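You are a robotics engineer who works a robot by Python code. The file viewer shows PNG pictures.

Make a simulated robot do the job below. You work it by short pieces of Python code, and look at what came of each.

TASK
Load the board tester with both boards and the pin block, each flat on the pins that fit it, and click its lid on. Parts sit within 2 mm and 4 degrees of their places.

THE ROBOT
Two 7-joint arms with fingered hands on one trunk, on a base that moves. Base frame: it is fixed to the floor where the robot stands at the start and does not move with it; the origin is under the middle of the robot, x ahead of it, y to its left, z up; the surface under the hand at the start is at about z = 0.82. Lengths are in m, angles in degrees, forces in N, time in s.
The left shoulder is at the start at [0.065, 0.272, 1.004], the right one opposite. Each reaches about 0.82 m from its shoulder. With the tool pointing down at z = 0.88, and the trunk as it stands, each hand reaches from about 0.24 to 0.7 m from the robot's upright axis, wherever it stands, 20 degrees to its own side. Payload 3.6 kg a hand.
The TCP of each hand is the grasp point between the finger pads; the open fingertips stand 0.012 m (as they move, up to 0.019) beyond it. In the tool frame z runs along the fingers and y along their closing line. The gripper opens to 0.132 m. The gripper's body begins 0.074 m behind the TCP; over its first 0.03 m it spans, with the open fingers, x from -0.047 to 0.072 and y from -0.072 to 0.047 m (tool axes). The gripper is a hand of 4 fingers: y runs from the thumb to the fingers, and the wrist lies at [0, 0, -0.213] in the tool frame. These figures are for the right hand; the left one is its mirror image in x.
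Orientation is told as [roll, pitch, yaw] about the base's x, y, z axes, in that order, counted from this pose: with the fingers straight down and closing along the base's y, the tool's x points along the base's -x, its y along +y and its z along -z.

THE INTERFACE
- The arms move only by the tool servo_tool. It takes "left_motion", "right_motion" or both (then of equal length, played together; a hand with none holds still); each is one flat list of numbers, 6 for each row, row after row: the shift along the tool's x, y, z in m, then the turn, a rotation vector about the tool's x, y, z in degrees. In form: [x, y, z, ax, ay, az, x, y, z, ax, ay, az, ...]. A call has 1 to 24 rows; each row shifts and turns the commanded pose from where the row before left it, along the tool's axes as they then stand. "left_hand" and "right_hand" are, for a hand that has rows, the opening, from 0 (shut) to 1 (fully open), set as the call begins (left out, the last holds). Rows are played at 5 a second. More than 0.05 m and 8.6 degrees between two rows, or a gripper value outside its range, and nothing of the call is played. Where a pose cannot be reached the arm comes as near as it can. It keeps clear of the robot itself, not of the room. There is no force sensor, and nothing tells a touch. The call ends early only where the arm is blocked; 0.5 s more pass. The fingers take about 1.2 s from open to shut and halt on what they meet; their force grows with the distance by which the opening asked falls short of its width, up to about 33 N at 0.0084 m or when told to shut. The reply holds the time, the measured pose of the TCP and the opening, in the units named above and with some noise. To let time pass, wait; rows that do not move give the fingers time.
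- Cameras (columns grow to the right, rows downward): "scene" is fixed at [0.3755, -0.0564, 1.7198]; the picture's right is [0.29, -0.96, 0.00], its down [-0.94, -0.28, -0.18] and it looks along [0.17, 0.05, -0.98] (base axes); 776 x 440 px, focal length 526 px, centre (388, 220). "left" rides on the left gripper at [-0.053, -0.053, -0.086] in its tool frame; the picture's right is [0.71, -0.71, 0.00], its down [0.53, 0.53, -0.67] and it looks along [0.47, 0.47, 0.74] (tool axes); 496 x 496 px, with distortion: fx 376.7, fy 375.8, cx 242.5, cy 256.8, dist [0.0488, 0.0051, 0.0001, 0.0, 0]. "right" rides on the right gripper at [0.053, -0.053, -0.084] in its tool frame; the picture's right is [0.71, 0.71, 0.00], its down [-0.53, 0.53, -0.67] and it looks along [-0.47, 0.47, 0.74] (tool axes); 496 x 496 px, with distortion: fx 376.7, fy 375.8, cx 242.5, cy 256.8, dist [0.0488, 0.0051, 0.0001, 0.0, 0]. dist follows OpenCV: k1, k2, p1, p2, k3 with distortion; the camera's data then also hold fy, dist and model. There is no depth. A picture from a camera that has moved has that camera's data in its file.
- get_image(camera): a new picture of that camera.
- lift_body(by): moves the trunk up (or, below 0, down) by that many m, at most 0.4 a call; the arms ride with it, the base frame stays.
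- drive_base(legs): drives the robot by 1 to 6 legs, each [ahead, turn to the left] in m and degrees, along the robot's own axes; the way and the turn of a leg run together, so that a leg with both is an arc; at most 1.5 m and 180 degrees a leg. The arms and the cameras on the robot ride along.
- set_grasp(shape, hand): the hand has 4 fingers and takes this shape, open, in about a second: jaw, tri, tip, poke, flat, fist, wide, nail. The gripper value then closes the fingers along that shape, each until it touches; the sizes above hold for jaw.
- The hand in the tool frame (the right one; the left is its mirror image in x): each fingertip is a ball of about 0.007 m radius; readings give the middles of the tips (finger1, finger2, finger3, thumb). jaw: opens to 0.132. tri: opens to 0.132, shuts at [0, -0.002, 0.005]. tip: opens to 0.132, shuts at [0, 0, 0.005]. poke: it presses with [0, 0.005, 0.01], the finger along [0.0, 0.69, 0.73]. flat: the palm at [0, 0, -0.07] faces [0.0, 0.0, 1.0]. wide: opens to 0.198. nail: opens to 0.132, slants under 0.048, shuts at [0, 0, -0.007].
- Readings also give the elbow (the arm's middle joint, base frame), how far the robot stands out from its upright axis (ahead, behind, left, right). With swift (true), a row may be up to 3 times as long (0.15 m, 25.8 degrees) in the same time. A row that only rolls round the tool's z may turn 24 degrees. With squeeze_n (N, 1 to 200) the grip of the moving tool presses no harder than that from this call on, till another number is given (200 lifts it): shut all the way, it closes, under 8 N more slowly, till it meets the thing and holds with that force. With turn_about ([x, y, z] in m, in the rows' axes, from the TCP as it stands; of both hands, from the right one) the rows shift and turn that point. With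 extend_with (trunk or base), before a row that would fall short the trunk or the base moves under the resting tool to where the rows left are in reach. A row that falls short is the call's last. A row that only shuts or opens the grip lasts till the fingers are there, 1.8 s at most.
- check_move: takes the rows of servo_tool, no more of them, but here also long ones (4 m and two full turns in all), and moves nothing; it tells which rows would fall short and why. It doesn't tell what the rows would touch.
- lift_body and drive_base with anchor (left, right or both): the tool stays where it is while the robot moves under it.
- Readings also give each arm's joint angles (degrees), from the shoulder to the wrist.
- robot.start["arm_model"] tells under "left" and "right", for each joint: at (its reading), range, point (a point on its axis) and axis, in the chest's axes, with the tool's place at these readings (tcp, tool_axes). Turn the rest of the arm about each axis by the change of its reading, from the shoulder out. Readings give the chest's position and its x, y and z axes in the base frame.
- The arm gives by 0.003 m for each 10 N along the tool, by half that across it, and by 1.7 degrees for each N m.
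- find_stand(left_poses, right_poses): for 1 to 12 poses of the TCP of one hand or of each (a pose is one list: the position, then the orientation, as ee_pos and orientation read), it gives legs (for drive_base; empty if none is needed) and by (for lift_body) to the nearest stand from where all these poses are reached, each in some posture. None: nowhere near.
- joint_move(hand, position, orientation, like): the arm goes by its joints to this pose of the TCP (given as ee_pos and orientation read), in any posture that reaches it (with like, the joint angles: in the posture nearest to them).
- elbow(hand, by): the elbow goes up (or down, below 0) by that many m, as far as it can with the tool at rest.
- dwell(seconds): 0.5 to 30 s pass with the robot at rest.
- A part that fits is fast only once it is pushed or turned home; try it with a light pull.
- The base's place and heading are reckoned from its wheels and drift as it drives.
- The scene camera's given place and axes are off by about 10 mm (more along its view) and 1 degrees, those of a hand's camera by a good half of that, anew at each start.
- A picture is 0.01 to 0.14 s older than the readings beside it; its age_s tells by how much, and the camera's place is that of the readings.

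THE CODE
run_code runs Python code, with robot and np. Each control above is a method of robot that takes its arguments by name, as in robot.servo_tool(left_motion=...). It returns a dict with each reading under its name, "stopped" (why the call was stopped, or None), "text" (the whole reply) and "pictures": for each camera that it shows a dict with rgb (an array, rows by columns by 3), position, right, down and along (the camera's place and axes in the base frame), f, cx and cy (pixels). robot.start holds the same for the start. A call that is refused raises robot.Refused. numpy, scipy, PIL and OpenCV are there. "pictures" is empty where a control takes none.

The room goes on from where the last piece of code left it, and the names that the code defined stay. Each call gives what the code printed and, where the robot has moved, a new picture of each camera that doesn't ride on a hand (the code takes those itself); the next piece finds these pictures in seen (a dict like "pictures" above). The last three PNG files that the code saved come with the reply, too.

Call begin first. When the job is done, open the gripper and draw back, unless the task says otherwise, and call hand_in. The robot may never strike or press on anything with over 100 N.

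Request:
begin()

```text
The code runs in /workdir/runs/start0.
time: 0.0
left_ee_pos: [0.4529, 0.1767, 1.1629]
left_orientation: [-0.1, 0.0, 0.0]
left_finger_gap: 0.1321
left_shape: jaw
left_fingertips: [[-0.0727, -0.0002, 0.0053], [0.0006, 0.0727, 0.0048], [0.0721, 0.0005, 0.0048], [0.0002, -0.0731, 0.0051]]
left_joint angles: [144.6, 50.0, -94.1, 61.3, -47.6, 115.2, -43.6]
left_elbow: [0.2614, 0.3438, 1.2383]
right_ee_pos: [0.5053, -0.2632, 1.0725]
right_orientation: [0.0, 0.1, 0.0]
right_finger_gap: 0.132
right_shape: jaw
right_fingertips: [[0.0722, 0.0004, 0.0052], [0.0001, 0.0718, 0.0052], [-0.0725, 0.0002, 0.0046], [0.0001, -0.0729, 0.0055]]
right_joint angles: [121.4, 60.5, -73.8, 71.2, 113.1, -115.2, -46.9]
right_elbow: [0.301, -0.4191, 1.1545]
trunk travel left (down, up): [-0.25, 0.426]
robot x, y, heading: [-0.0027, 0.0029, 0.3]
stands out: [0.585, 0.25, 0.418, 0.485]
chest position: [0.0303, -0.001, 0.9719]
chest axes: [[0.9904, 0.0, -0.1381], [0.0, 1.0, 0.0], [0.1381, 0.0, 0.9904]]
at 0 s; pictures: scene
```

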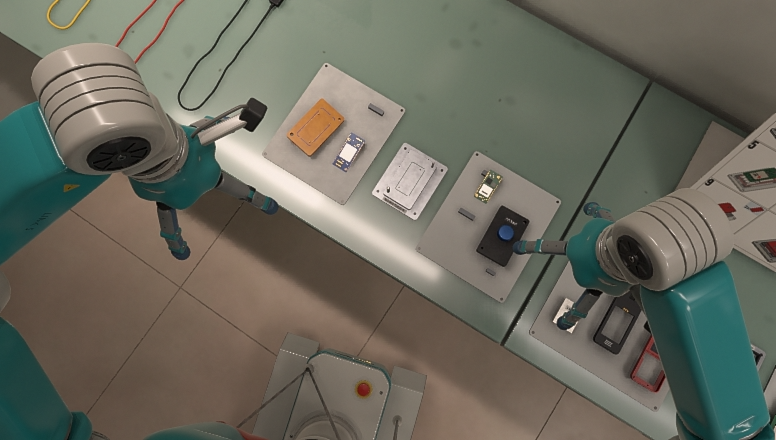

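```python
from PIL import Image
import cv2, json
print(robot.start.keys())
p=robot.start['pictures']['scene']
print({k:v for k,v in p.items() if k!='rgb'})
im=Image.fromarray(p['rgb']).crop((250,50,580,320)).resize((1320,1080),Image.LANCZOS); im.save('a.png')
for c in ['left','right']:
    r=robot.get_image(camera=c)
    print(r.keys(), r['text'])
    q=r['pictures'][c]
    print({k:v for k,v in q.items() if k!='rgb'})
    Image.fromarray(q['rgb']).save(c+'.png')
print(robot.start['arm_model'])
```

```text
dict_keys(['stopped', 'text', 'time', 'left_ee_pos', 'left_orientation', 'left_finger_gap', 'left_shape', 'left_fingertips', 'left_joint angles', 'left_elbow', 'right_ee_pos', 'right_orientation', 'right_finger_gap', 'right_shape', 'right_fingertips', 'right_joint angles', 'right_elbow', 'trunk travel left (down, up)', 'robot x, y, heading', 'stands out', 'chest position', 'chest axes', 'pictures', 'arm_model'])
{'position': array([ 0.3755, -0.0564,  1.7198]), 'right': array([ 0.2892, -0.9573,  0.    ]), 'down': array([-0.942 , -0.2846, -0.1777]), 'along': array([ 0.1701,  0.0514, -0.9841]), 'f': 526.1, 'cx': 388.0, 'cy': 220.0, 'age_s': 0.087}
dict_keys(['stopped', 'text', 'taken', 'pictures']) taken
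{'position': array([0.5053, 0.1215, 1.251 ]), 'right': array([-0.7082, -0.706 ,  0.0016]), 'down': array([-0.5236,  0.5267,  0.6696]), 'along': array([-0.4736,  0.4735, -0.7426]), 'f': 376.7, 'cx': 242.5, 'cy': 256.8, 'fy': 375.8, 'dist': array([0.0488, 0.0051, 0.0001, 0.    , 0.    ]), 'model': 'radial', 'age_s': 0.027}
dict_keys(['stopped', 'text', 'taken', 'pictures']) taken
{'position': array([ 0.453 , -0.3167,  1.1578]), 'right': array([-0.7069,  0.7073,  0.0014]), 'down': array([0.5277, 0.5261, 0.6668]), 'along': array([ 0.4709,  0.4721, -0.7452]), 'f': 376.7, 'cx': 242.5, 'cy': 256.8, 'fy': 375.8, 'dist': array([0.0488, 0.0051, 0.0001, 0.    , 0.    ]), 'model': 'radial', 'age_s': 0.024}
{'left': {'at': [144.59, 49.99, -94.11, 61.31, -47.57, 115.24, -43.63], 'range': [[-66.0, 170.0], [-23.0, 147.0], [-147.0, 147.0], [2.0, 144.0], [-164.0, 164.0], [-115.0, 115.0], [-172.0, 172.0]], 'point': [[0.0188, 0.2146, 0.0014], [0.0304, 0.2718, 0.0363], [0.0759, 0.3013, 0.1125], [0.1929, 0.3434, 0.2944], [0.2517, 0.304, 0.3603], [0.3612, 0.1758, 0.4599], [0.3688, 0.1758, 0.4054]], 'axis': [[0.0003, -0.9553, -0.2955], [-0.8156, -0.1712, 0.5528], [-0.4862, -0.3152, -0.815], [0.791, 0.2377, -0.5638], [-0.5593, 0.6546, -0.5086], [0.7168, 0.6901, 0.1], [-0.1382, 0.0001, 0.9904]], 'slides': [False, False, False, False, False, False, False], 'tcp': [0.3907, 0.1757, 0.249], 'tool_axes': [[-0.9904, 0.0, -0.1382], [0.0, 1.0, -0.0001], [0.1382, -0.0001, -0.9904]]}, 'right': {'at': [121.36, 60.54, -73.77, 71.19, 113.14, -115.23, -46.85], 'range': [[-66.0, 170.0], [-23.0, 147.0], [-147.0, 147.0], [2.0, 144.0], [-164.0, 164.0], [-115.0, 115.0], [-172.0, 172.0]], 'point': [[0.0188, -0.2146, 0.0014], [0.0359, -0.2736, 0.0306], [0.094, -0.3245, 0.0835], [0.2416, -0.4188, 0.2171], [0.3097, -0.3847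, 0.2767], [0.4261, -0.2635, 0.3772], [0.4337, -0.2635, 0.3228]], 'axis': [[-0.0003, -0.9553, 0.2955], [0.5213, -0.2523, -0.8152], [0.6204, -0.5439, 0.5651], [-0.6643, 0.0187, 0.7473], [0.5948, 0.6187, 0.5133], [0.6773, -0.7296, 0.0945], [0.1382, 0.0, -0.9904]], 'slides': [False, False, False, False, False, False, False], 'tcp': [0.4556, -0.2635, 0.1664], 'tool_axes': [[-0.9904, 0.0, -0.1382], [0.0, 1.0, 0.0], [0.1382, 0.0, -0.9904]]}}
at 0 s; pictures: a.png, left.png, right.png
```

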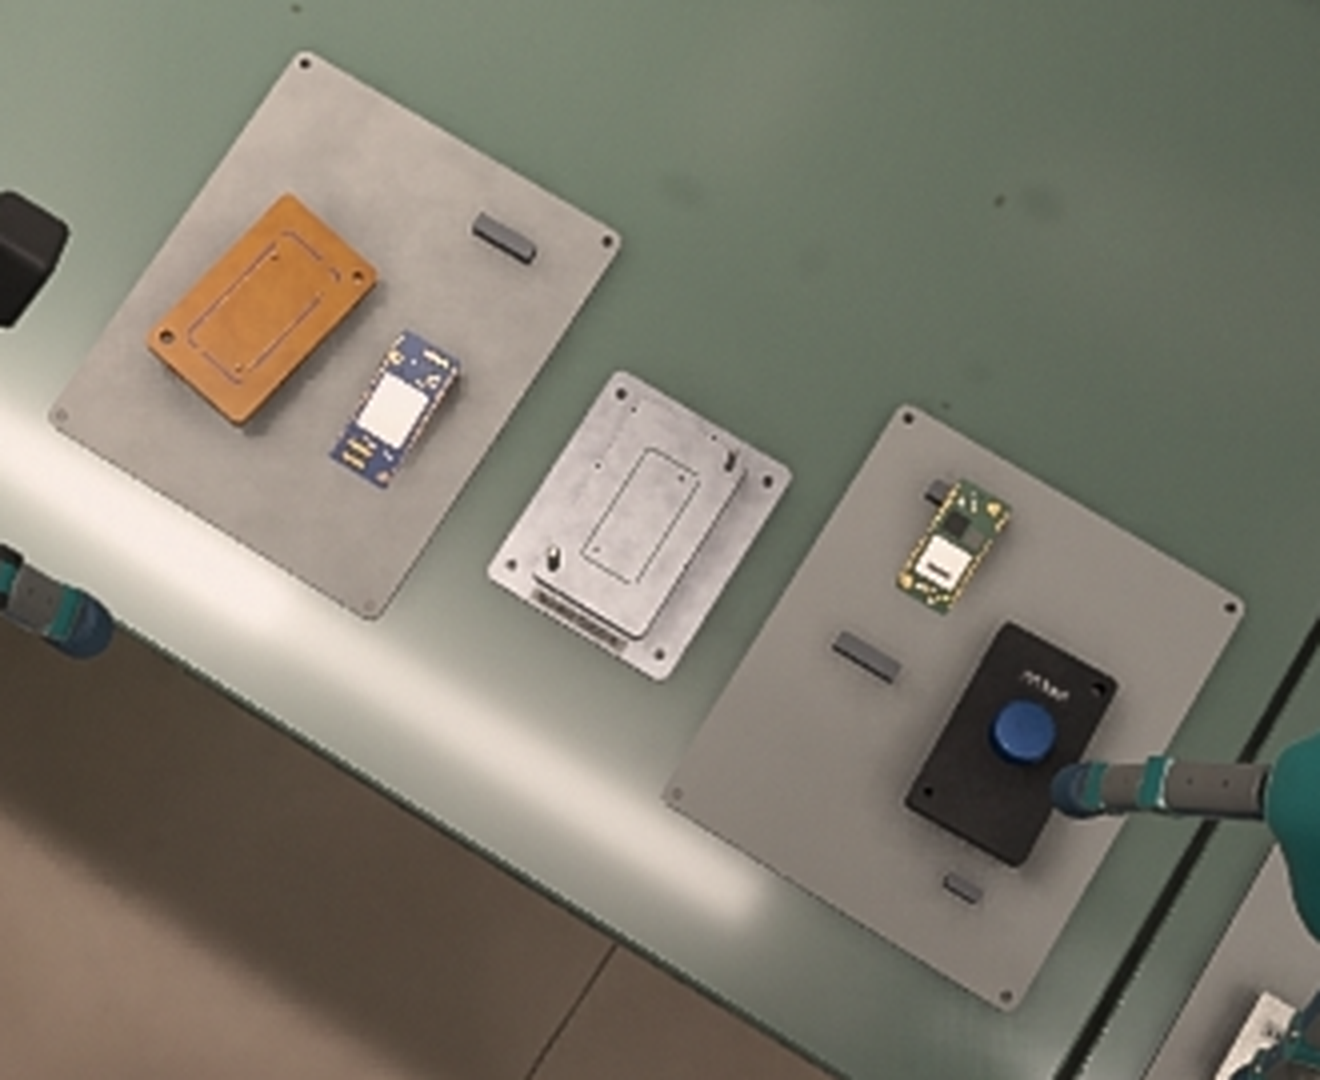

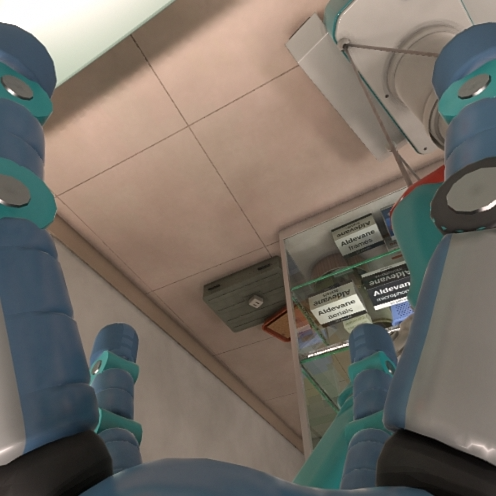

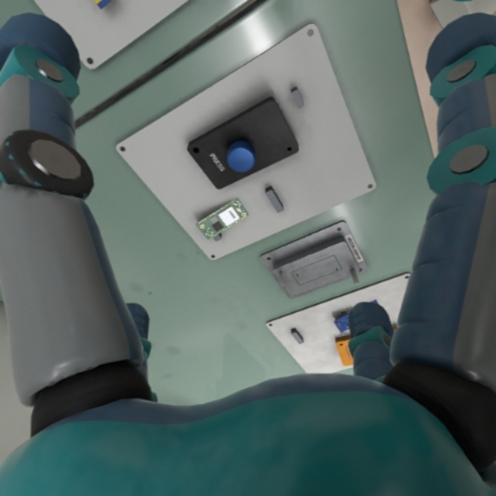

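```python
import pickle
from scipy.spatial.transform import Rotation as Rot
R0=np.diag([-1.,1,-1])
def o2R(o): return Rot.from_euler('xyz',o,degrees=True).as_matrix()@R0
def R2o(R): return Rot.from_matrix(R@R0.T).as_euler('xyz',degrees=True)
def ray(p,u,v):
    x=(u-p['cx'])/p['f']; y=(v-p['cy'])/p.get('fy',p['f'])
    if 'dist' in p:
        K=np.array([[p['f'],0,p['cx']],[0,p['fy'],p['cy']],[0,0,1]])
        x,y=cv2.undistortPoints(np.array([[[u,v]]],float),K,np.array(p['dist']))[0,0]
    d=x*p['right']+y*p['down']+p['along']
    return p['position'],d/np.linalg.norm(d)
def onz(p,u,v,z):
    o,d=ray(p,u,v); return o+d*(z-o[2])/d[2]
S0=robot.start['pictures']['scene']
def sc(u,v,z=0.825): return onz(S0,250+u/4,50+v/4,z)
for n,(u,v) in dict(block=(262,308),bh1=(166,336),bh2=(358,275),blue=(396,410),green=(955,545),lid=(1015,740),lh1=(928,792),lh2=(1098,688),tester=(640,520),pin1=(553,565),pin2=(730,468),sp1=(596,550),sp2=(682,478),c1=(621,394),c2=(767,481),c3=(659,654),c4=(511,565)).items():
    print(n,sc(u,v).round(4))
print(onz(S0,0,35,.82),onz(S0,505,345,.82))
```

```text
block [0.6542 0.163  0.825 ]
bh1 [0.6294 0.1999 0.825 ]
bh2 [0.6814 0.1267 0.825 ]
blue [0.6264 0.0915 0.825 ]
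green [ 0.6385 -0.161   0.825 ]
lid [ 0.5626 -0.2078  0.825 ]
lh1 [ 0.5301 -0.1778  0.825 ]
lh2 [ 0.595  -0.2364  0.825 ]
tester [ 0.6095 -0.026   0.825 ]
pin1 [0.5791 0.0047 0.825 ]
pin2 [ 0.6436 -0.0572  0.825 ]
sp1 [ 0.591  -0.0114  0.825 ]
sp2 [ 0.6331 -0.0383  0.825 ]
c1 [ 0.6622 -0.0017  0.825 ]
c2 [ 0.6426 -0.0744  0.825 ]
c3 [ 0.5545 -0.0507  0.825 ]
c4 [0.5738 0.0222 0.825 ]
[0.65674522 0.78079382 0.82      ] [ 0.38479219 -0.25727082  0.82      ]
at 0 s; pictures: none, as the robot has not moved
```

```python
LAST={}
def upd(r):
    for k,v in r.items():
        if k not in('pictures','text'): LAST[k]=v
    return r
def pose(h,r=None):
    r=r or LAST
    return np.array(r[h+'_ee_pos'],float),o2R(r[h+'_orientation'])
def rows_between(p0,Ra,p1,Rb,step=0.03,astep=6.0,nmin=1):
    rv=Rot.from_matrix(Ra.T@Rb).as_rotvec()
    n=int(max(nmin,np.ceil(np.linalg.norm(p1-p0)/step),np.ceil(np.degrees(np.linalg.norm(rv))/astep)))
    rows=[];R=Ra.copy();dR=Rot.from_rotvec(rv/n).as_matrix()
    for i in range(n):
        rows.append(list(R.T@((p1-p0)/n))+list(np.degrees(rv/n))); R=R@dR
    return rows
def flat(rows): return [float(x) for r in rows for x in r]
def st(h,r=None):
    r=r or LAST
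    print(h,'t',r['time'],'pos',r[h+'_ee_pos'],'ori',r[h+'_orientation'],'gap',r[h+'_finger_gap'],'J',r[h+'_joint angles'],'stopped',r['stopped'])
r=upd(robot.drive_base(legs=[[0.08,0]]))
print(r['text']); print(r.keys())
print(repr(r['right_ee_pos']),repr(r['right_orientation']))
for i in range(3):
    r=upd(robot.dwell(seconds=0.5)); st('right'); print(r['robot x, y, heading'],r['chest position'])
```

```text
time: 1.3
left_ee_pos: [0.5334, 0.1754, 1.1626]
left_orientation: [-0.1, 0.1, 0.0]
left_finger_gap: 0.1321
left_shape: jaw
left_fingertips: [[-0.0727, -0.0002, 0.0053], [0.0006, 0.0727, 0.0048], [0.0721, 0.0005, 0.0048], [0.0002, -0.0731, 0.0051]]
left_joint angles: [144.5, 50.0, -94.1, 61.3, -47.6, 115.3, -43.6]
left_elbow: [0.3385, 0.3448, 1.2363]
right_ee_pos: [0.5863, -0.2633, 1.072]
right_orientation: [0.0, 0.2, 0.0]
right_finger_gap: 0.132
right_shape: jaw
right_fingertips: [[0.0722, 0.0004, 0.0052], [0.0001, 0.0718, 0.0052], [-0.0725, 0.0002, 0.0046], [0.0001, -0.0729, 0.0055]]
right_joint angles: [121.3, 60.5, -73.8, 71.2, 113.2, -115.2, -46.8]
right_elbow: [0.3786, -0.4213, 1.1534]
trunk travel left (down, up): [-0.25, 0.426]
robot x, y, heading: [0.0811, -0.0007, 0.1]
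stands out: [0.586, 0.25, 0.418, 0.485]
chest position: [0.11, 0.0001, 0.9733]
chest axes: [[0.9903, -0.0007, -0.1392], [0.0007, 1.0, 0.0], [0.1392, -0.0001, 0.9903]]
dict_keys(['stopped', 'text', 'time', 'left_ee_pos', 'left_orientation', 'left_finger_gap', 'left_shape', 'left_fingertips', 'left_joint angles', 'left_elbow', 'right_ee_pos', 'right_orientation', 'right_finger_gap', 'right_shape', 'right_fingertips', 'right_joint angles', 'right_elbow', 'trunk travel left (down, up)', 'robot x, y, heading', 'stands out', 'chest position', 'chest axes', 'pictures'])
[0.5863, -0.2633, 1.072] [0.0, 0.2, 0.0]
right t 1.8 pos [0.584, -0.2629, 1.0714] ori [0.0, 0.1, 0.0] gap 0.132 J [121.3, 60.5, -73.8, 71.2, 113.2, -115.2, -46.8] stopped None
[0.0806, -0.0007, 0.1] [0.1098, -0.0009, 0.9732]
right t 2.3 pos [0.5839, -0.2629, 1.0714] ori [0.0, 0.1, 0.0] gap 0.132 J [121.3, 60.5, -73.8, 71.2, 113.2, -115.2, -46.8] stopped None
[0.0805, 0.0014, 0.0] [0.1097, -0.0008, 0.9732]
right t 2.8 pos [0.5839, -0.2629, 1.0714] ori [0.0, 0.1, 0.0] gap 0.132 J [121.3, 60.5, -73.8, 71.2, 113.2, -115.2, -46.8] stopped None
[0.0806, 0.0014, 0.0] [0.1098, -0.0008, 0.9732]
at 3 s; pictures: scene
```

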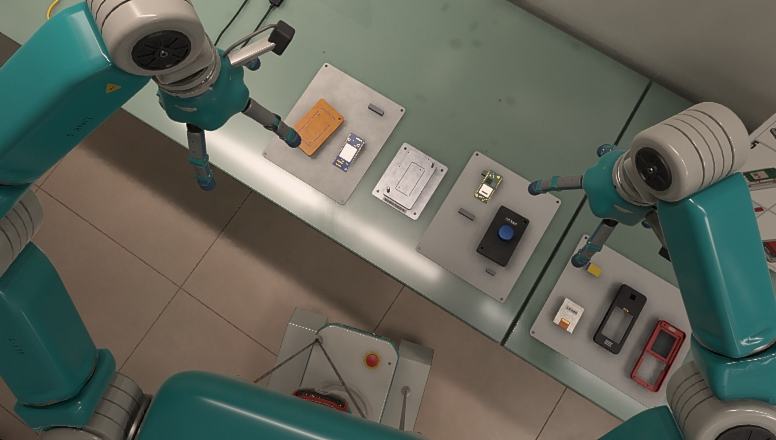

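```python
CMD={}
def move(h,p1,R1=None,step=0.03,astep=6.0,hand=None,nmin=1,quiet=False,**kw):
    p0,Ra=CMD.get(h) or pose(h)
    p1=np.array(p1,float)
    if R1 is None: R1=Ra
    elif np.shape(R1)==(3,): R1=o2R(R1)
    rows=rows_between(p0,Ra,p1,R1,step,astep,nmin)
    for i in range(0,len(rows),24):
        a={h+'_motion':flat(rows[i:i+24])}
        if hand is not None: a[h+'_hand']=hand
        r=upd(robot.servo_tool(**a,**kw))
        if r['stopped']:
            print('STOPPED',r['stopped']); CMD.pop(h,None); st(h); return r
    CMD[h]=(p1,R1)
    pm,Rm=pose(h)
    if not quiet:
        st(h); print('  err mm',((pm-p1)*1000).round(1),'deg',np.degrees(Rot.from_matrix(Rm@R1.T).as_rotvec()).round(2))
    return r
SHOTS=[]
def shot(h,name=None,scale=2,settle=0.5):
    if settle: upd(robot.dwell(seconds=settle))
    q=robot.get_image(camera=h)['pictures'][h]
    q=dict(q); q['hand']=h; q['tcp'],q['R']=pose(h); q['id']=len(SHOTS); q['J']=LAST[h+'_joint angles']
    SHOTS.append(q)
    if name: Image.fromarray(q['rgb']).resize((496*scale,496*scale),Image.BICUBIC).save(name)
    print('shot',q['id'])
    return q
r=upd(robot.set_grasp(shape='nail',hand='right')); print(r['right_fingertips'])
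move('right',[0.61,-0.05,0.98],[0,0,0])
move('right',[0.63,-0.01,0.92],[0,0,0])
q=shot('right','a.png')
```

```text
[[0.0949, -0.0009, -0.0077], [0.0001, 0.0718, 0.0052], [-0.0953, -0.0001, -0.0077], [0.0001, -0.0729, 0.0055]]
right t 6.5 pos [0.6091, -0.0509, 0.9818] ori [0.0, 0.1, 0.0] gap 0.1315 J [123.0, 31.6, -83.5, 60.5, 116.6, -98.8, -34.1] stopped None
  err mm [-0.9 -0.9  1.8] deg [0.  0.1 0. ]
right t 7.6 pos [0.6288, -0.0114, 0.9224] ori [0.0, 0.2, 0.0] gap 0.1315 J [118.4, 22.4, -84.3, 52.3, 112.8, -94.8, -35.4] stopped None
  err mm [-1.2 -1.4  2.4] deg [0.  0.2 0. ]
shot 0
at 8 s; pictures: scene, a.png
```

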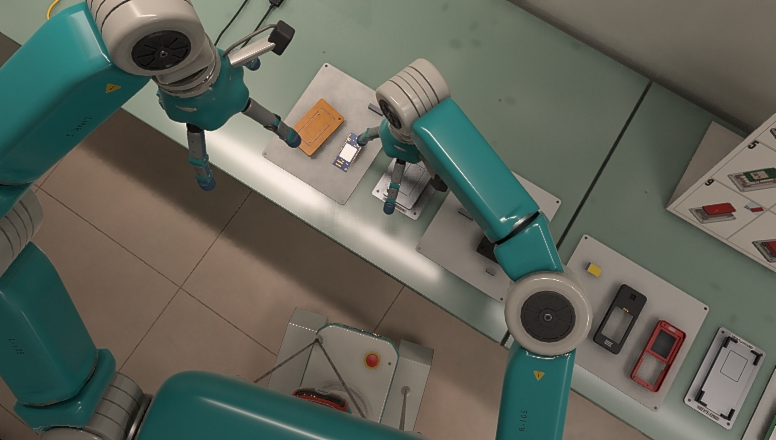

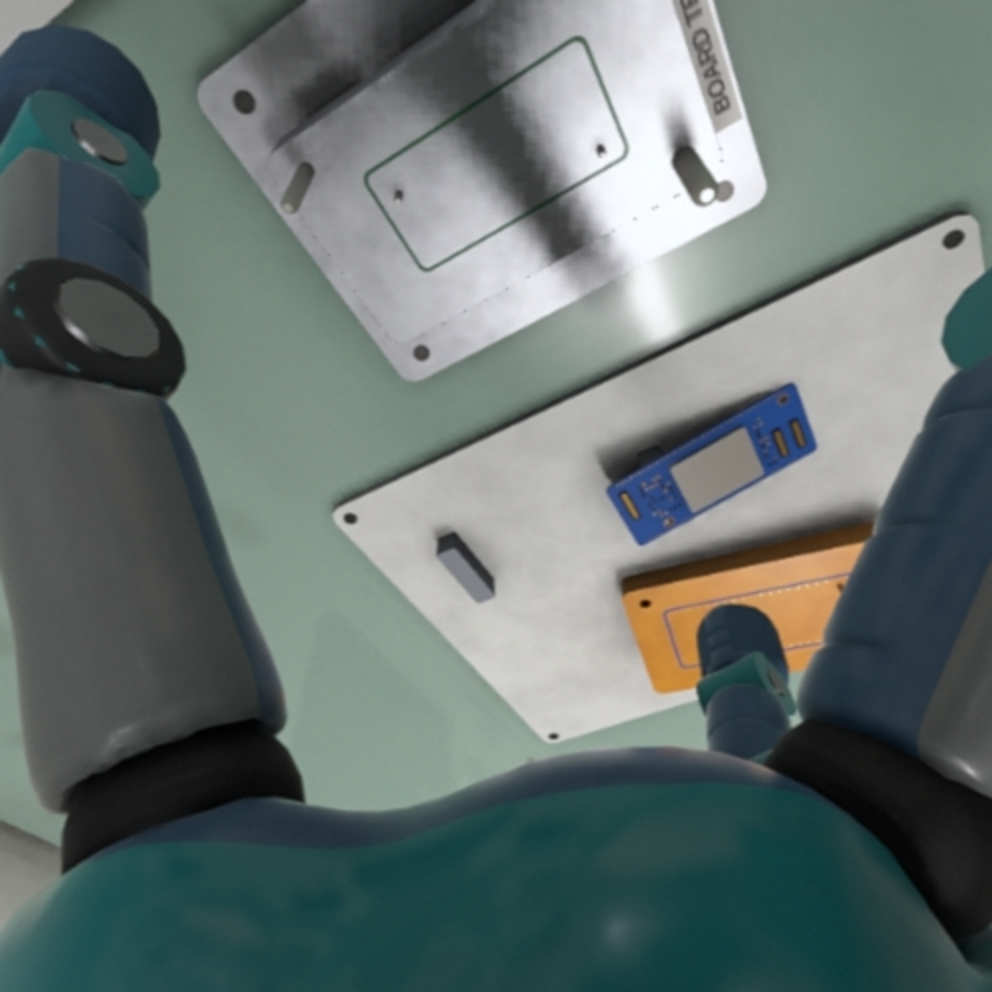

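```python
CAMN={}
for h in ['right']:
    q=SHOTS[0]
    CAMN[h]=(q['R'].T@(q['position']-q['tcp']), q['R'].T@np.c_[q['right'],q['down'],q['along']])
print(CAMN)
def viewpos(h,T,o,ztcp,uv=(243,170)):
    R=o2R(o); t,Rc=CAMN[h]
    d=R@Rc@np.array([(uv[0]-242.5)/376.7,(uv[1]-256.8)/375.8,1])
    cz=ztcp+(R@t)[2]
    c=np.array(T)-d*(T[2]-cz)/d[2]
    return c-R@t
TES=np.array([0.61,-0.026,0.835]); GRN=np.array([0.6385,-0.161,0.83]); LID=np.array([0.5626,-0.2078,0.84])
move('right',viewpos('right',TES,[0,0,-15],0.89,(243,200)),[0,0,-15]); shot('right','a.png')
move('right',viewpos('right',GRN,[0,0,-15],0.91,(243,200)),[0,0,-15])
move('right',viewpos('right',GRN,[0,0,-15],0.89,(243,200)),[0,0,-15]); shot('right','b.png')
move('right',viewpos('right',LID,[0,0,-15],0.91,(243,200)),[0,0,-15]); shot('right','c.png')
```

```text
{'right': (array([ 0.05385054, -0.0541    , -0.08620614]), array([[ 0.70520294, -0.52723244, -0.47399728],
       [ 0.709     ,  0.5235    ,  0.4726    ],
       [-0.00106919, -0.66942121,  0.74287385]]))}
right t 9.5 pos [0.5971, -0.0369, 0.8927] ori [0.1, 0.0, -15.1] gap 0.1315 J [116.9, 32.0, -87.4, 73.0, 113.7, -87.2, -11.5] stopped None
  err mm [ 1.7 -2.5  2.7] deg [ 0.1  -0.03 -0.1 ]
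shot 1
right t 11.5 pos [0.6094, -0.1764, 0.9112] ori [0.1, 0.0, -15.0] gap 0.1315 J [115.2, 52.9, -88.4, 83.6, 113.5, -89.6, -21.8] stopped None
  err mm [-0.2  1.3  1.2] deg [ 0.1  -0.03  0.  ]
right t 12.1 pos [0.6199, -0.1715, 0.8928] ori [0.0, 0.0, -15.1] gap 0.1315 J [113.1, 50.7, -88.8, 81.5, 111.9, -88.1, -22.5] stopped None
  err mm [-1.1 -0.5  2.8] deg [ 0.   0.  -0.1]
shot 2
right t 13.8 pos [0.539, -0.2222, 0.9119] ori [0.1, -0.1, -15.1] gap 0.1315 J [114.9, 67.6, -86.9, 105.2, 113.8, -88.0, -14.9] stopped None
  err mm [-0.4 -1.1  1.9] deg [ 0.07 -0.12 -0.1 ]
shot 3
at 14 s; pictures: scene, a.png, b.png, c.png
```

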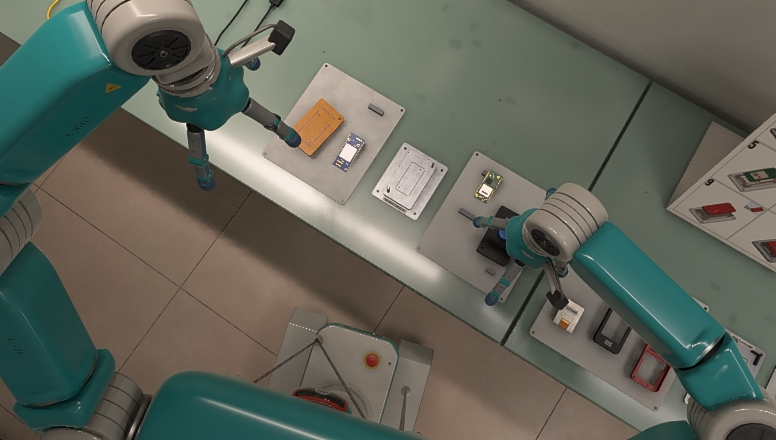

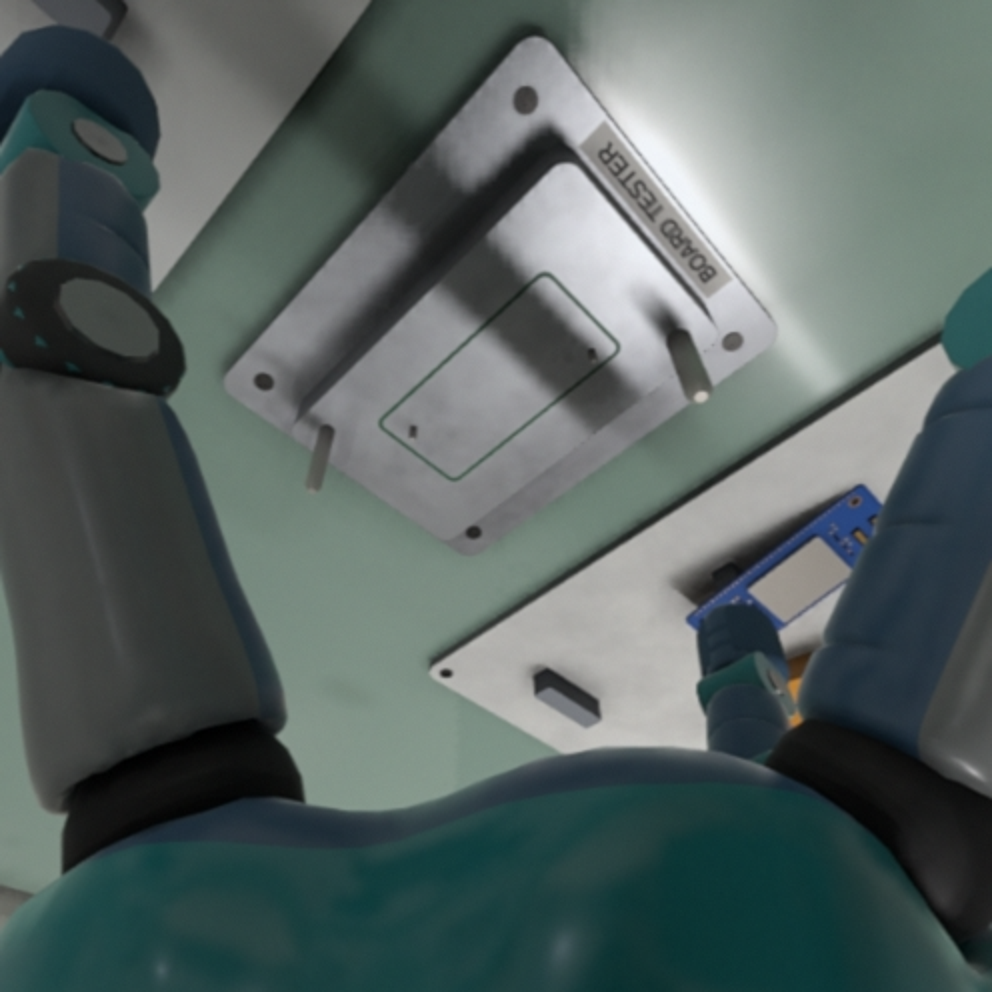

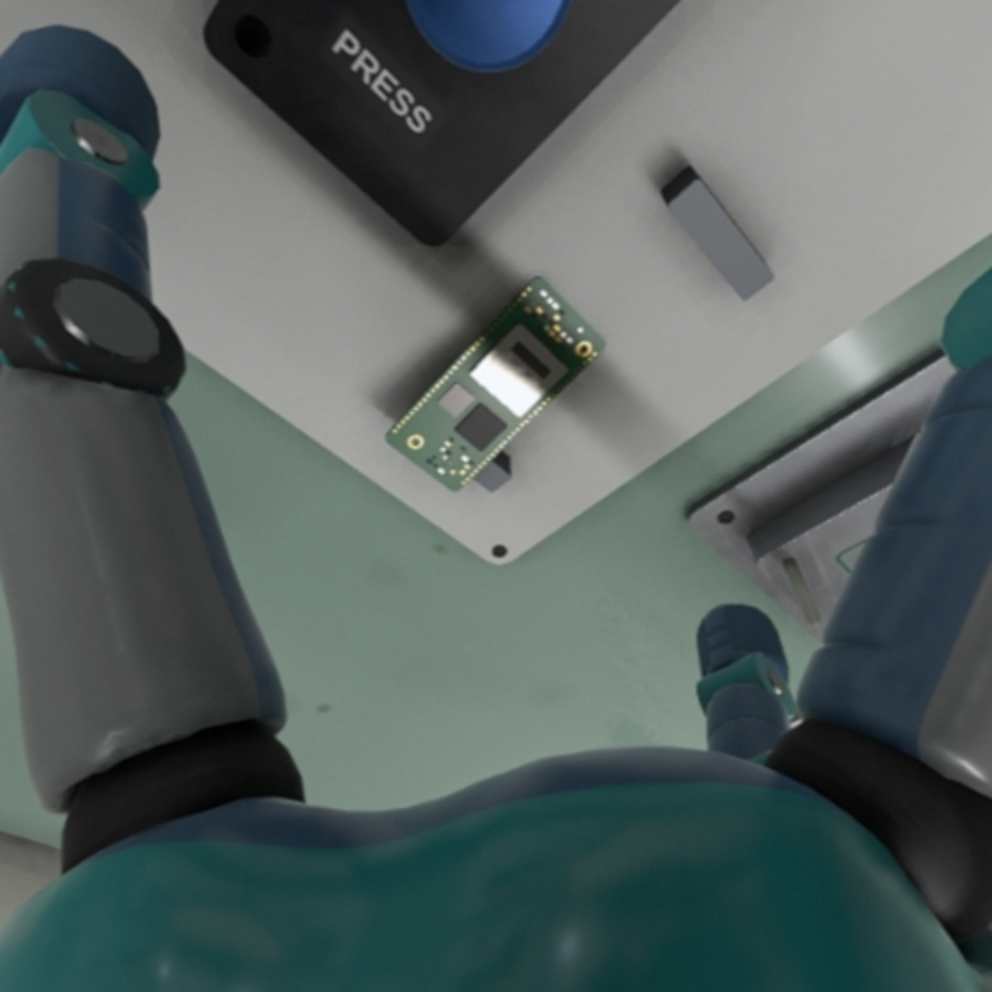

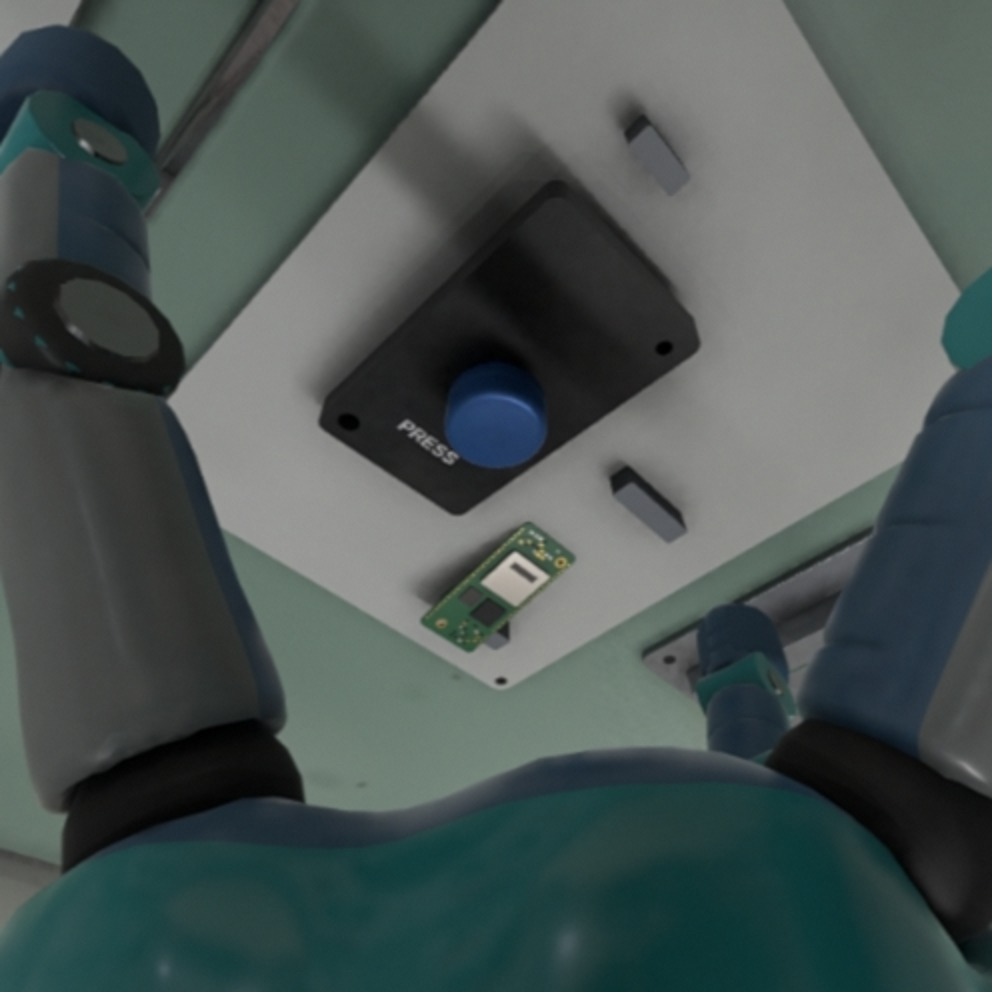

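```python
def rel(q):
    t=q['R'].T@(q['position']-q['tcp']); Rc=q['R'].T@np.c_[q['right'],q['down'],q['along']]
    return t,Rc
for q in SHOTS:
    t,Rc=rel(q); print((t*1000).round(2),np.degrees(Rot.from_matrix(CAMN['right'][1].T@Rc).as_rotvec()).round(2))
for i in range(6):
    q=shot('right'); t,Rc=rel(q); print(q['tcp'],LAST['right_orientation'],q['position'],q['along'],(t*1000).round(2),LAST['robot x, y, heading'],LAST['chest position'],q['J'])
del SHOTS[4:]
```

```text
[ 53.85 -54.1  -86.21] [ 0.  0. -0.]
[ 54.28 -52.41 -84.79] [ 0.17 -0.02 -0.27]
[ 51.6  -54.28 -83.99] [ 0.16 -0.06 -0.16]
[ 52.82 -53.98 -85.39] [ 0.15 -0.07 -0.27]
shot 4
[ 0.5393 -0.2222  0.9123] [0.1, 0.0, -15.1] [ 0.4742 -0.2606  0.9976] [ 0.5802  0.3319 -0.7438] [ 52.85 -53.88 -85.39] [0.0806, 0.0014, 0.0] [0.1102, -0.0007, 0.9743] [114.9, 67.5, -86.9, 105.0, 113.9, -88.2, -15.0]
shot 5
[ 0.5393 -0.2222  0.9123] [0.1, 0.0, -15.1] [ 0.4742 -0.2606  0.9975] [ 0.5801  0.3319 -0.7438] [ 52.85 -53.88 -85.29] [0.0806, 0.0014, 0.0] [0.1103, -0.0007, 0.9743] [114.9, 67.5, -86.9, 105.0, 113.9, -88.2, -15.0]
shot 6
[ 0.5393 -0.2222  0.9123] [0.1, 0.0, -15.1] [ 0.4742 -0.2607  0.9975] [ 0.5801  0.3319 -0.7438] [ 52.82 -53.98 -85.29] [0.0806, 0.0014, 0.0] [0.1103, -0.0007, 0.9743] [114.9, 67.5, -86.9, 105.0, 113.9, -88.2, -15.0]
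shot 7
[ 0.5393 -0.2222  0.9123] [0.1, 0.0, -15.1] [ 0.4742 -0.2607  0.9976] [ 0.5802  0.3319 -0.7438] [ 52.82 -53.98 -85.39] [0.0806, 0.0014, 0.0] [0.1103, -0.0007, 0.9743] [114.9, 67.5, -86.9, 105.0, 113.9, -88.2, -15.0]
shot 8
[ 0.5393 -0.2222  0.9123] [0.1, 0.0, -15.1] [ 0.4742 -0.2607  0.9976] [ 0.5802  0.3319 -0.7438] [ 52.82 -53.98 -85.39] [0.0806, 0.0014, 0.0] [0.1103, -0.0007, 0.9743] [114.9, 67.5, -86.9, 105.0, 113.9, -88.2, -15.0]
shot 9
[ 0.5393 -0.2222  0.9123] [0.1, 0.0, -15.1] [ 0.4742 -0.2607  0.9976] [ 0.5802  0.3319 -0.7438] [ 52.82 -53.98 -85.39] [0.0806, 0.0014, 0.0] [0.1103, -0.0007, 0.9743] [114.9, 67.5, -86.9, 105.0, 113.9, -88.2, -15.0]
at 17 s; pictures: scene
```

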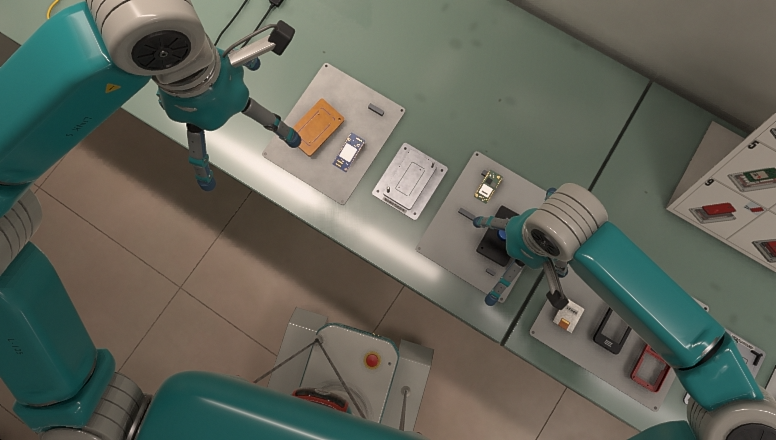

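```python
move('left',[0.52,0.30,1.10],[0,0,0])
move('right',[0.58,-0.08,0.93],[0,0,-15])
views=[([0,0,-60],0.90,(243,200)),([0,0,-100],0.90,(243,170)),([0,0,-35],0.94,(243,150)),([0,0,20],0.90,(243,200)),([0,0,55],0.90,(243,180)),([0,0,90],0.90,(243,180)),
       ([-15,15,0],0.93,(243,200)),([10,-10,0],0.91,(243,150)),([-20,0,-45],0.93,(243,220)),([0,15,30],0.92,(243,200))]
for o,z,uv in views:
    p=viewpos('right',TES,o,z,uv)
    c=robot.check_move(right_motion=flat(rows_between(*CMD['right'],p,o2R(o),1,90)))
    print(o,p.round(3),c['text'][:200])
```

```text
left t 19.5 pos [0.5182, 0.3002, 1.1041] ori [-0.1, 0.0, 0.0] gap 0.1321 J [143.2, 72.4, -101.2, 83.2, -51.3, 108.8, -50.1] stopped None
  err mm [-1.8  0.2  4.1] deg [-0.1  0.   0. ]
right t 20.9 pos [0.5789, -0.0803, 0.9324] ori [0.0, 0.0, -15.1] gap 0.1315 J [120.3, 41.5, -86.3, 81.2, 116.7, -90.5, -11.2] stopped None
  err mm [-1.1 -0.3  2.4] deg [ 0.   0.  -0.1]
[0, 0, -60] [ 0.587 -0.02   0.9  ] every row is in reach
right fingertips at the last pose, as now bent (base frame): [[0.539, 0.063, 0.912], [0.65, 0.015, 0.897], [0.636, -0.105, 0.912], [0.525, -0.057, 0.897]]
[0, 0, -100] [ 0.606 -0.02   0.9  ] every row is in reach
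right fingertips at the last pose, as now bent (base frame): [[0.623, 0.075, 0.912], [0.677, -0.033, 0.897], [0.589, -0.116, 0.912], [0.534, -0.008, 0.897]]
[0, 0, -35] [ 0.593 -0.029  0.94 ] every row is in reach
right fingertips at the last pose, as now bent (base frame): [[0.514, 0.026, 0.952], [0.635, 0.029, 0.937], [0.673, -0.086, 0.952], [0.551, -0.09, 0.937]]
[0, 0, 20] [ 0.6   -0.047  0.9  ] every row is in reach
right fingertips at the last pose, as now bent (base frame): [[0.509, -0.081, 0.912], [0.576, 0.019, 0.897], [0.692, -0.015, 0.912], [0.625, -0.117, 0.897]]
[0, 0, 55] [ 0.612 -0.038  0.9  ] every row is in reach
right fingertips at the last pose, as now bent (base frame): [[0.557, -0.119, 0.912], [0.554, 0.002, 0.897], [0.668, 0.04, 0.912], [0.672, -0.081, 0.897]]
[0, 0, 90] [ 0.619 -0.035  0.9  ] every row is in reach
right fingertips at the last pose, as now bent (base frame): [[0.619, -0.133, 0.912], [0.547, -0.036, 0.897], [0.619, 0.061, 0.912], [0.692, -0.036, 0.897]]
[-15, 15, 0] [ 0.608 -0.029  0.93 ] right hand would fall short: row 1 (row 1: joint 6 at its end (1 is at the shoulder); short by 0.007 m and 3.0 degrees; no clear posture reaches the last pose from here; it does with the base 0.1 m ah
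[10, -10, 0] [ 0.594 -0.043  0.91 ] every row is in reach
right fingertips at the last pose, as now bent (base frame): [[0.497, -0.045, 0.905], [0.593, 0.028, 0.92], [0.688, -0.046, 0.939], [0.597, -0.115, 0.895]]
[-20, 0, -45] [ 0.581 -0.003  0.93 ] right hand would fall short: row 1 (row 1: the arm would meet the robot's body; short by 0.006 m and 3.0 degrees; the last pose is in reach with the trunk moved by 0.1 m; with extend_with the robot lo
[0, 15, 30] [ 0.62  -0.048  0.92 ] every row is in reach
right fingertips at the last pose, as now bent (base frame): [[0.542, -0.095, 0.957], [0.583, 0.013, 0.918], [0.704, -0.001, 0.907], [0.656, -0.113, 0.918]]
at 21 s; pictures: scene
```

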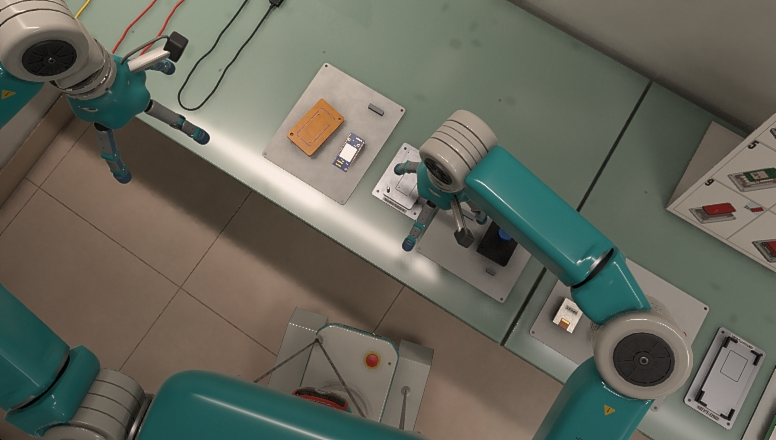

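```python
def montage(ids,name,cols=3,scale=1):
    ims=[SHOTS[i]['rgb'].copy() for i in ids]
    for im,i in zip(ims,ids): cv2.putText(im,str(i),(10,485),0,0.8,(255,255,0),2)
    while len(ims)%cols: ims.append(np.zeros_like(ims[0]))
    M=np.vstack([np.hstack(ims[i:i+cols]) for i in range(0,len(ims),cols)])
    Image.fromarray(M).resize((int(M.shape[1]*scale),int(M.shape[0]*scale)),Image.BICUBIC).save(name)
views=[([0,0,-35],0.94,(243,150)),([0,0,-60],0.90,(243,200)),([0,0,-100],0.90,(243,170)),([10,-10,-20],0.915,(243,150)),([0,0,20],0.90,(243,200)),([0,15,30],0.92,(243,200)),([0,0,55],0.90,(243,180)),([0,0,90],0.90,(243,180)),([-8,8,0],0.91,(243,200))]
ids=[]
for o,z,uv in views:
    r=move('right',viewpos('right',TES,o,z,uv),o)
    if r['stopped']: break
    ids.append(shot('right',settle=1.0)['id'])
montage(ids,'a.png')
```

```text
right t 22.3 pos [0.5931, -0.032, 0.9411] ori [0.1, 0.0, -35.1] gap 0.1315 J [123.4, 31.3, -88.7, 68.0, 119.4, -91.1, 5.8] stopped None
  err mm [ 0.4 -2.9  1.1] deg [ 0.08 -0.06 -0.1 ]
shot 4
right t 24.6 pos [0.5874, -0.0203, 0.9041] ori [-0.2, -0.1, -60.0] gap 0.1315 J [122.9, 30.2, -93.5, 71.7, 120.7, -84.8, 32.5] stopped None
  err mm [ 0.  -0.4  4.1] deg [-0.19  0.12 -0.  ]
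shot 5
right t 27.2 pos [0.6046, -0.0204, 0.9035] ori [-0.3, 0.0, -100.1] gap 0.1315 J [124.2, 27.8, -98.3, 65.8, 124.6, -83.6, 67.4] stopped None
  err mm [-1.1 -0.6  3.5] deg [ 0.05  0.3  -0.1 ]
shot 6
right t 31.3 pos [0.5835, -0.0371, 0.9177] ori [10.0, -9.9, -20.0] gap 0.1315 J [121.9, 41.7, -89.2, 91.5, 107.6, -74.3, 2.7] stopped None
  err mm [-1.5  0.9  2.7] deg [ 0.03  0.09 -0.  ]
shot 7
right t 34.2 pos [0.5989, -0.0485, 0.9019] ori [0.2, 0.2, 20.1] gap 0.1315 J [117.0, 33.9, -85.7, 73.1, 113.6, -89.4, -47.6] stopped None
  err mm [-1.1 -1.3  1.9] deg [0.12 0.26 0.1 ]
shot 8
right t 36.4 pos [0.6209, -0.0499, 0.9224] ori [0.2, 15.2, 30.4] gap 0.1315 J [117.8, 15.1, -86.5, 32.8, 115.6, -112.0, -77.3] stopped None
  err mm [ 0.8 -1.7  2.4] deg [0.07 0.27 0.35]
shot 9
right t 38.8 pos [0.6126, -0.0398, 0.9036] ori [-0.2, 0.4, 55.0] gap 0.1315 J [114.6, 29.9, -82.5, 66.7, 109.9, -92.3, -84.6] stopped None
  err mm [ 0.4 -1.4  3.6] deg [-0.44  0.07  0.  ]
shot 10
right t 41.5 pos [0.6207, -0.0362, 0.9021] ori [0.1, 0.1, 90.2] gap 0.1315 J [112.3, 28.2, -78.8, 63.8, 106.4, -94.4, -120.8] stopped None
  err mm [ 1.8 -1.3  2.1] deg [-0.1  0.1  0.2]
shot 11
right t 45.8 pos [0.6019, -0.0361, 0.9123] ori [-8.3, 8.2, -0.2] gap 0.1315 J [119.4, 21.4, -89.2, 52.0, 118.0, -102.8, -36.3] stopped None
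  err mm [ 1.  -0.8  2.3] deg [-0.3   0.2  -0.16]
shot 12
at 47 s; pictures: scene, a.png
```

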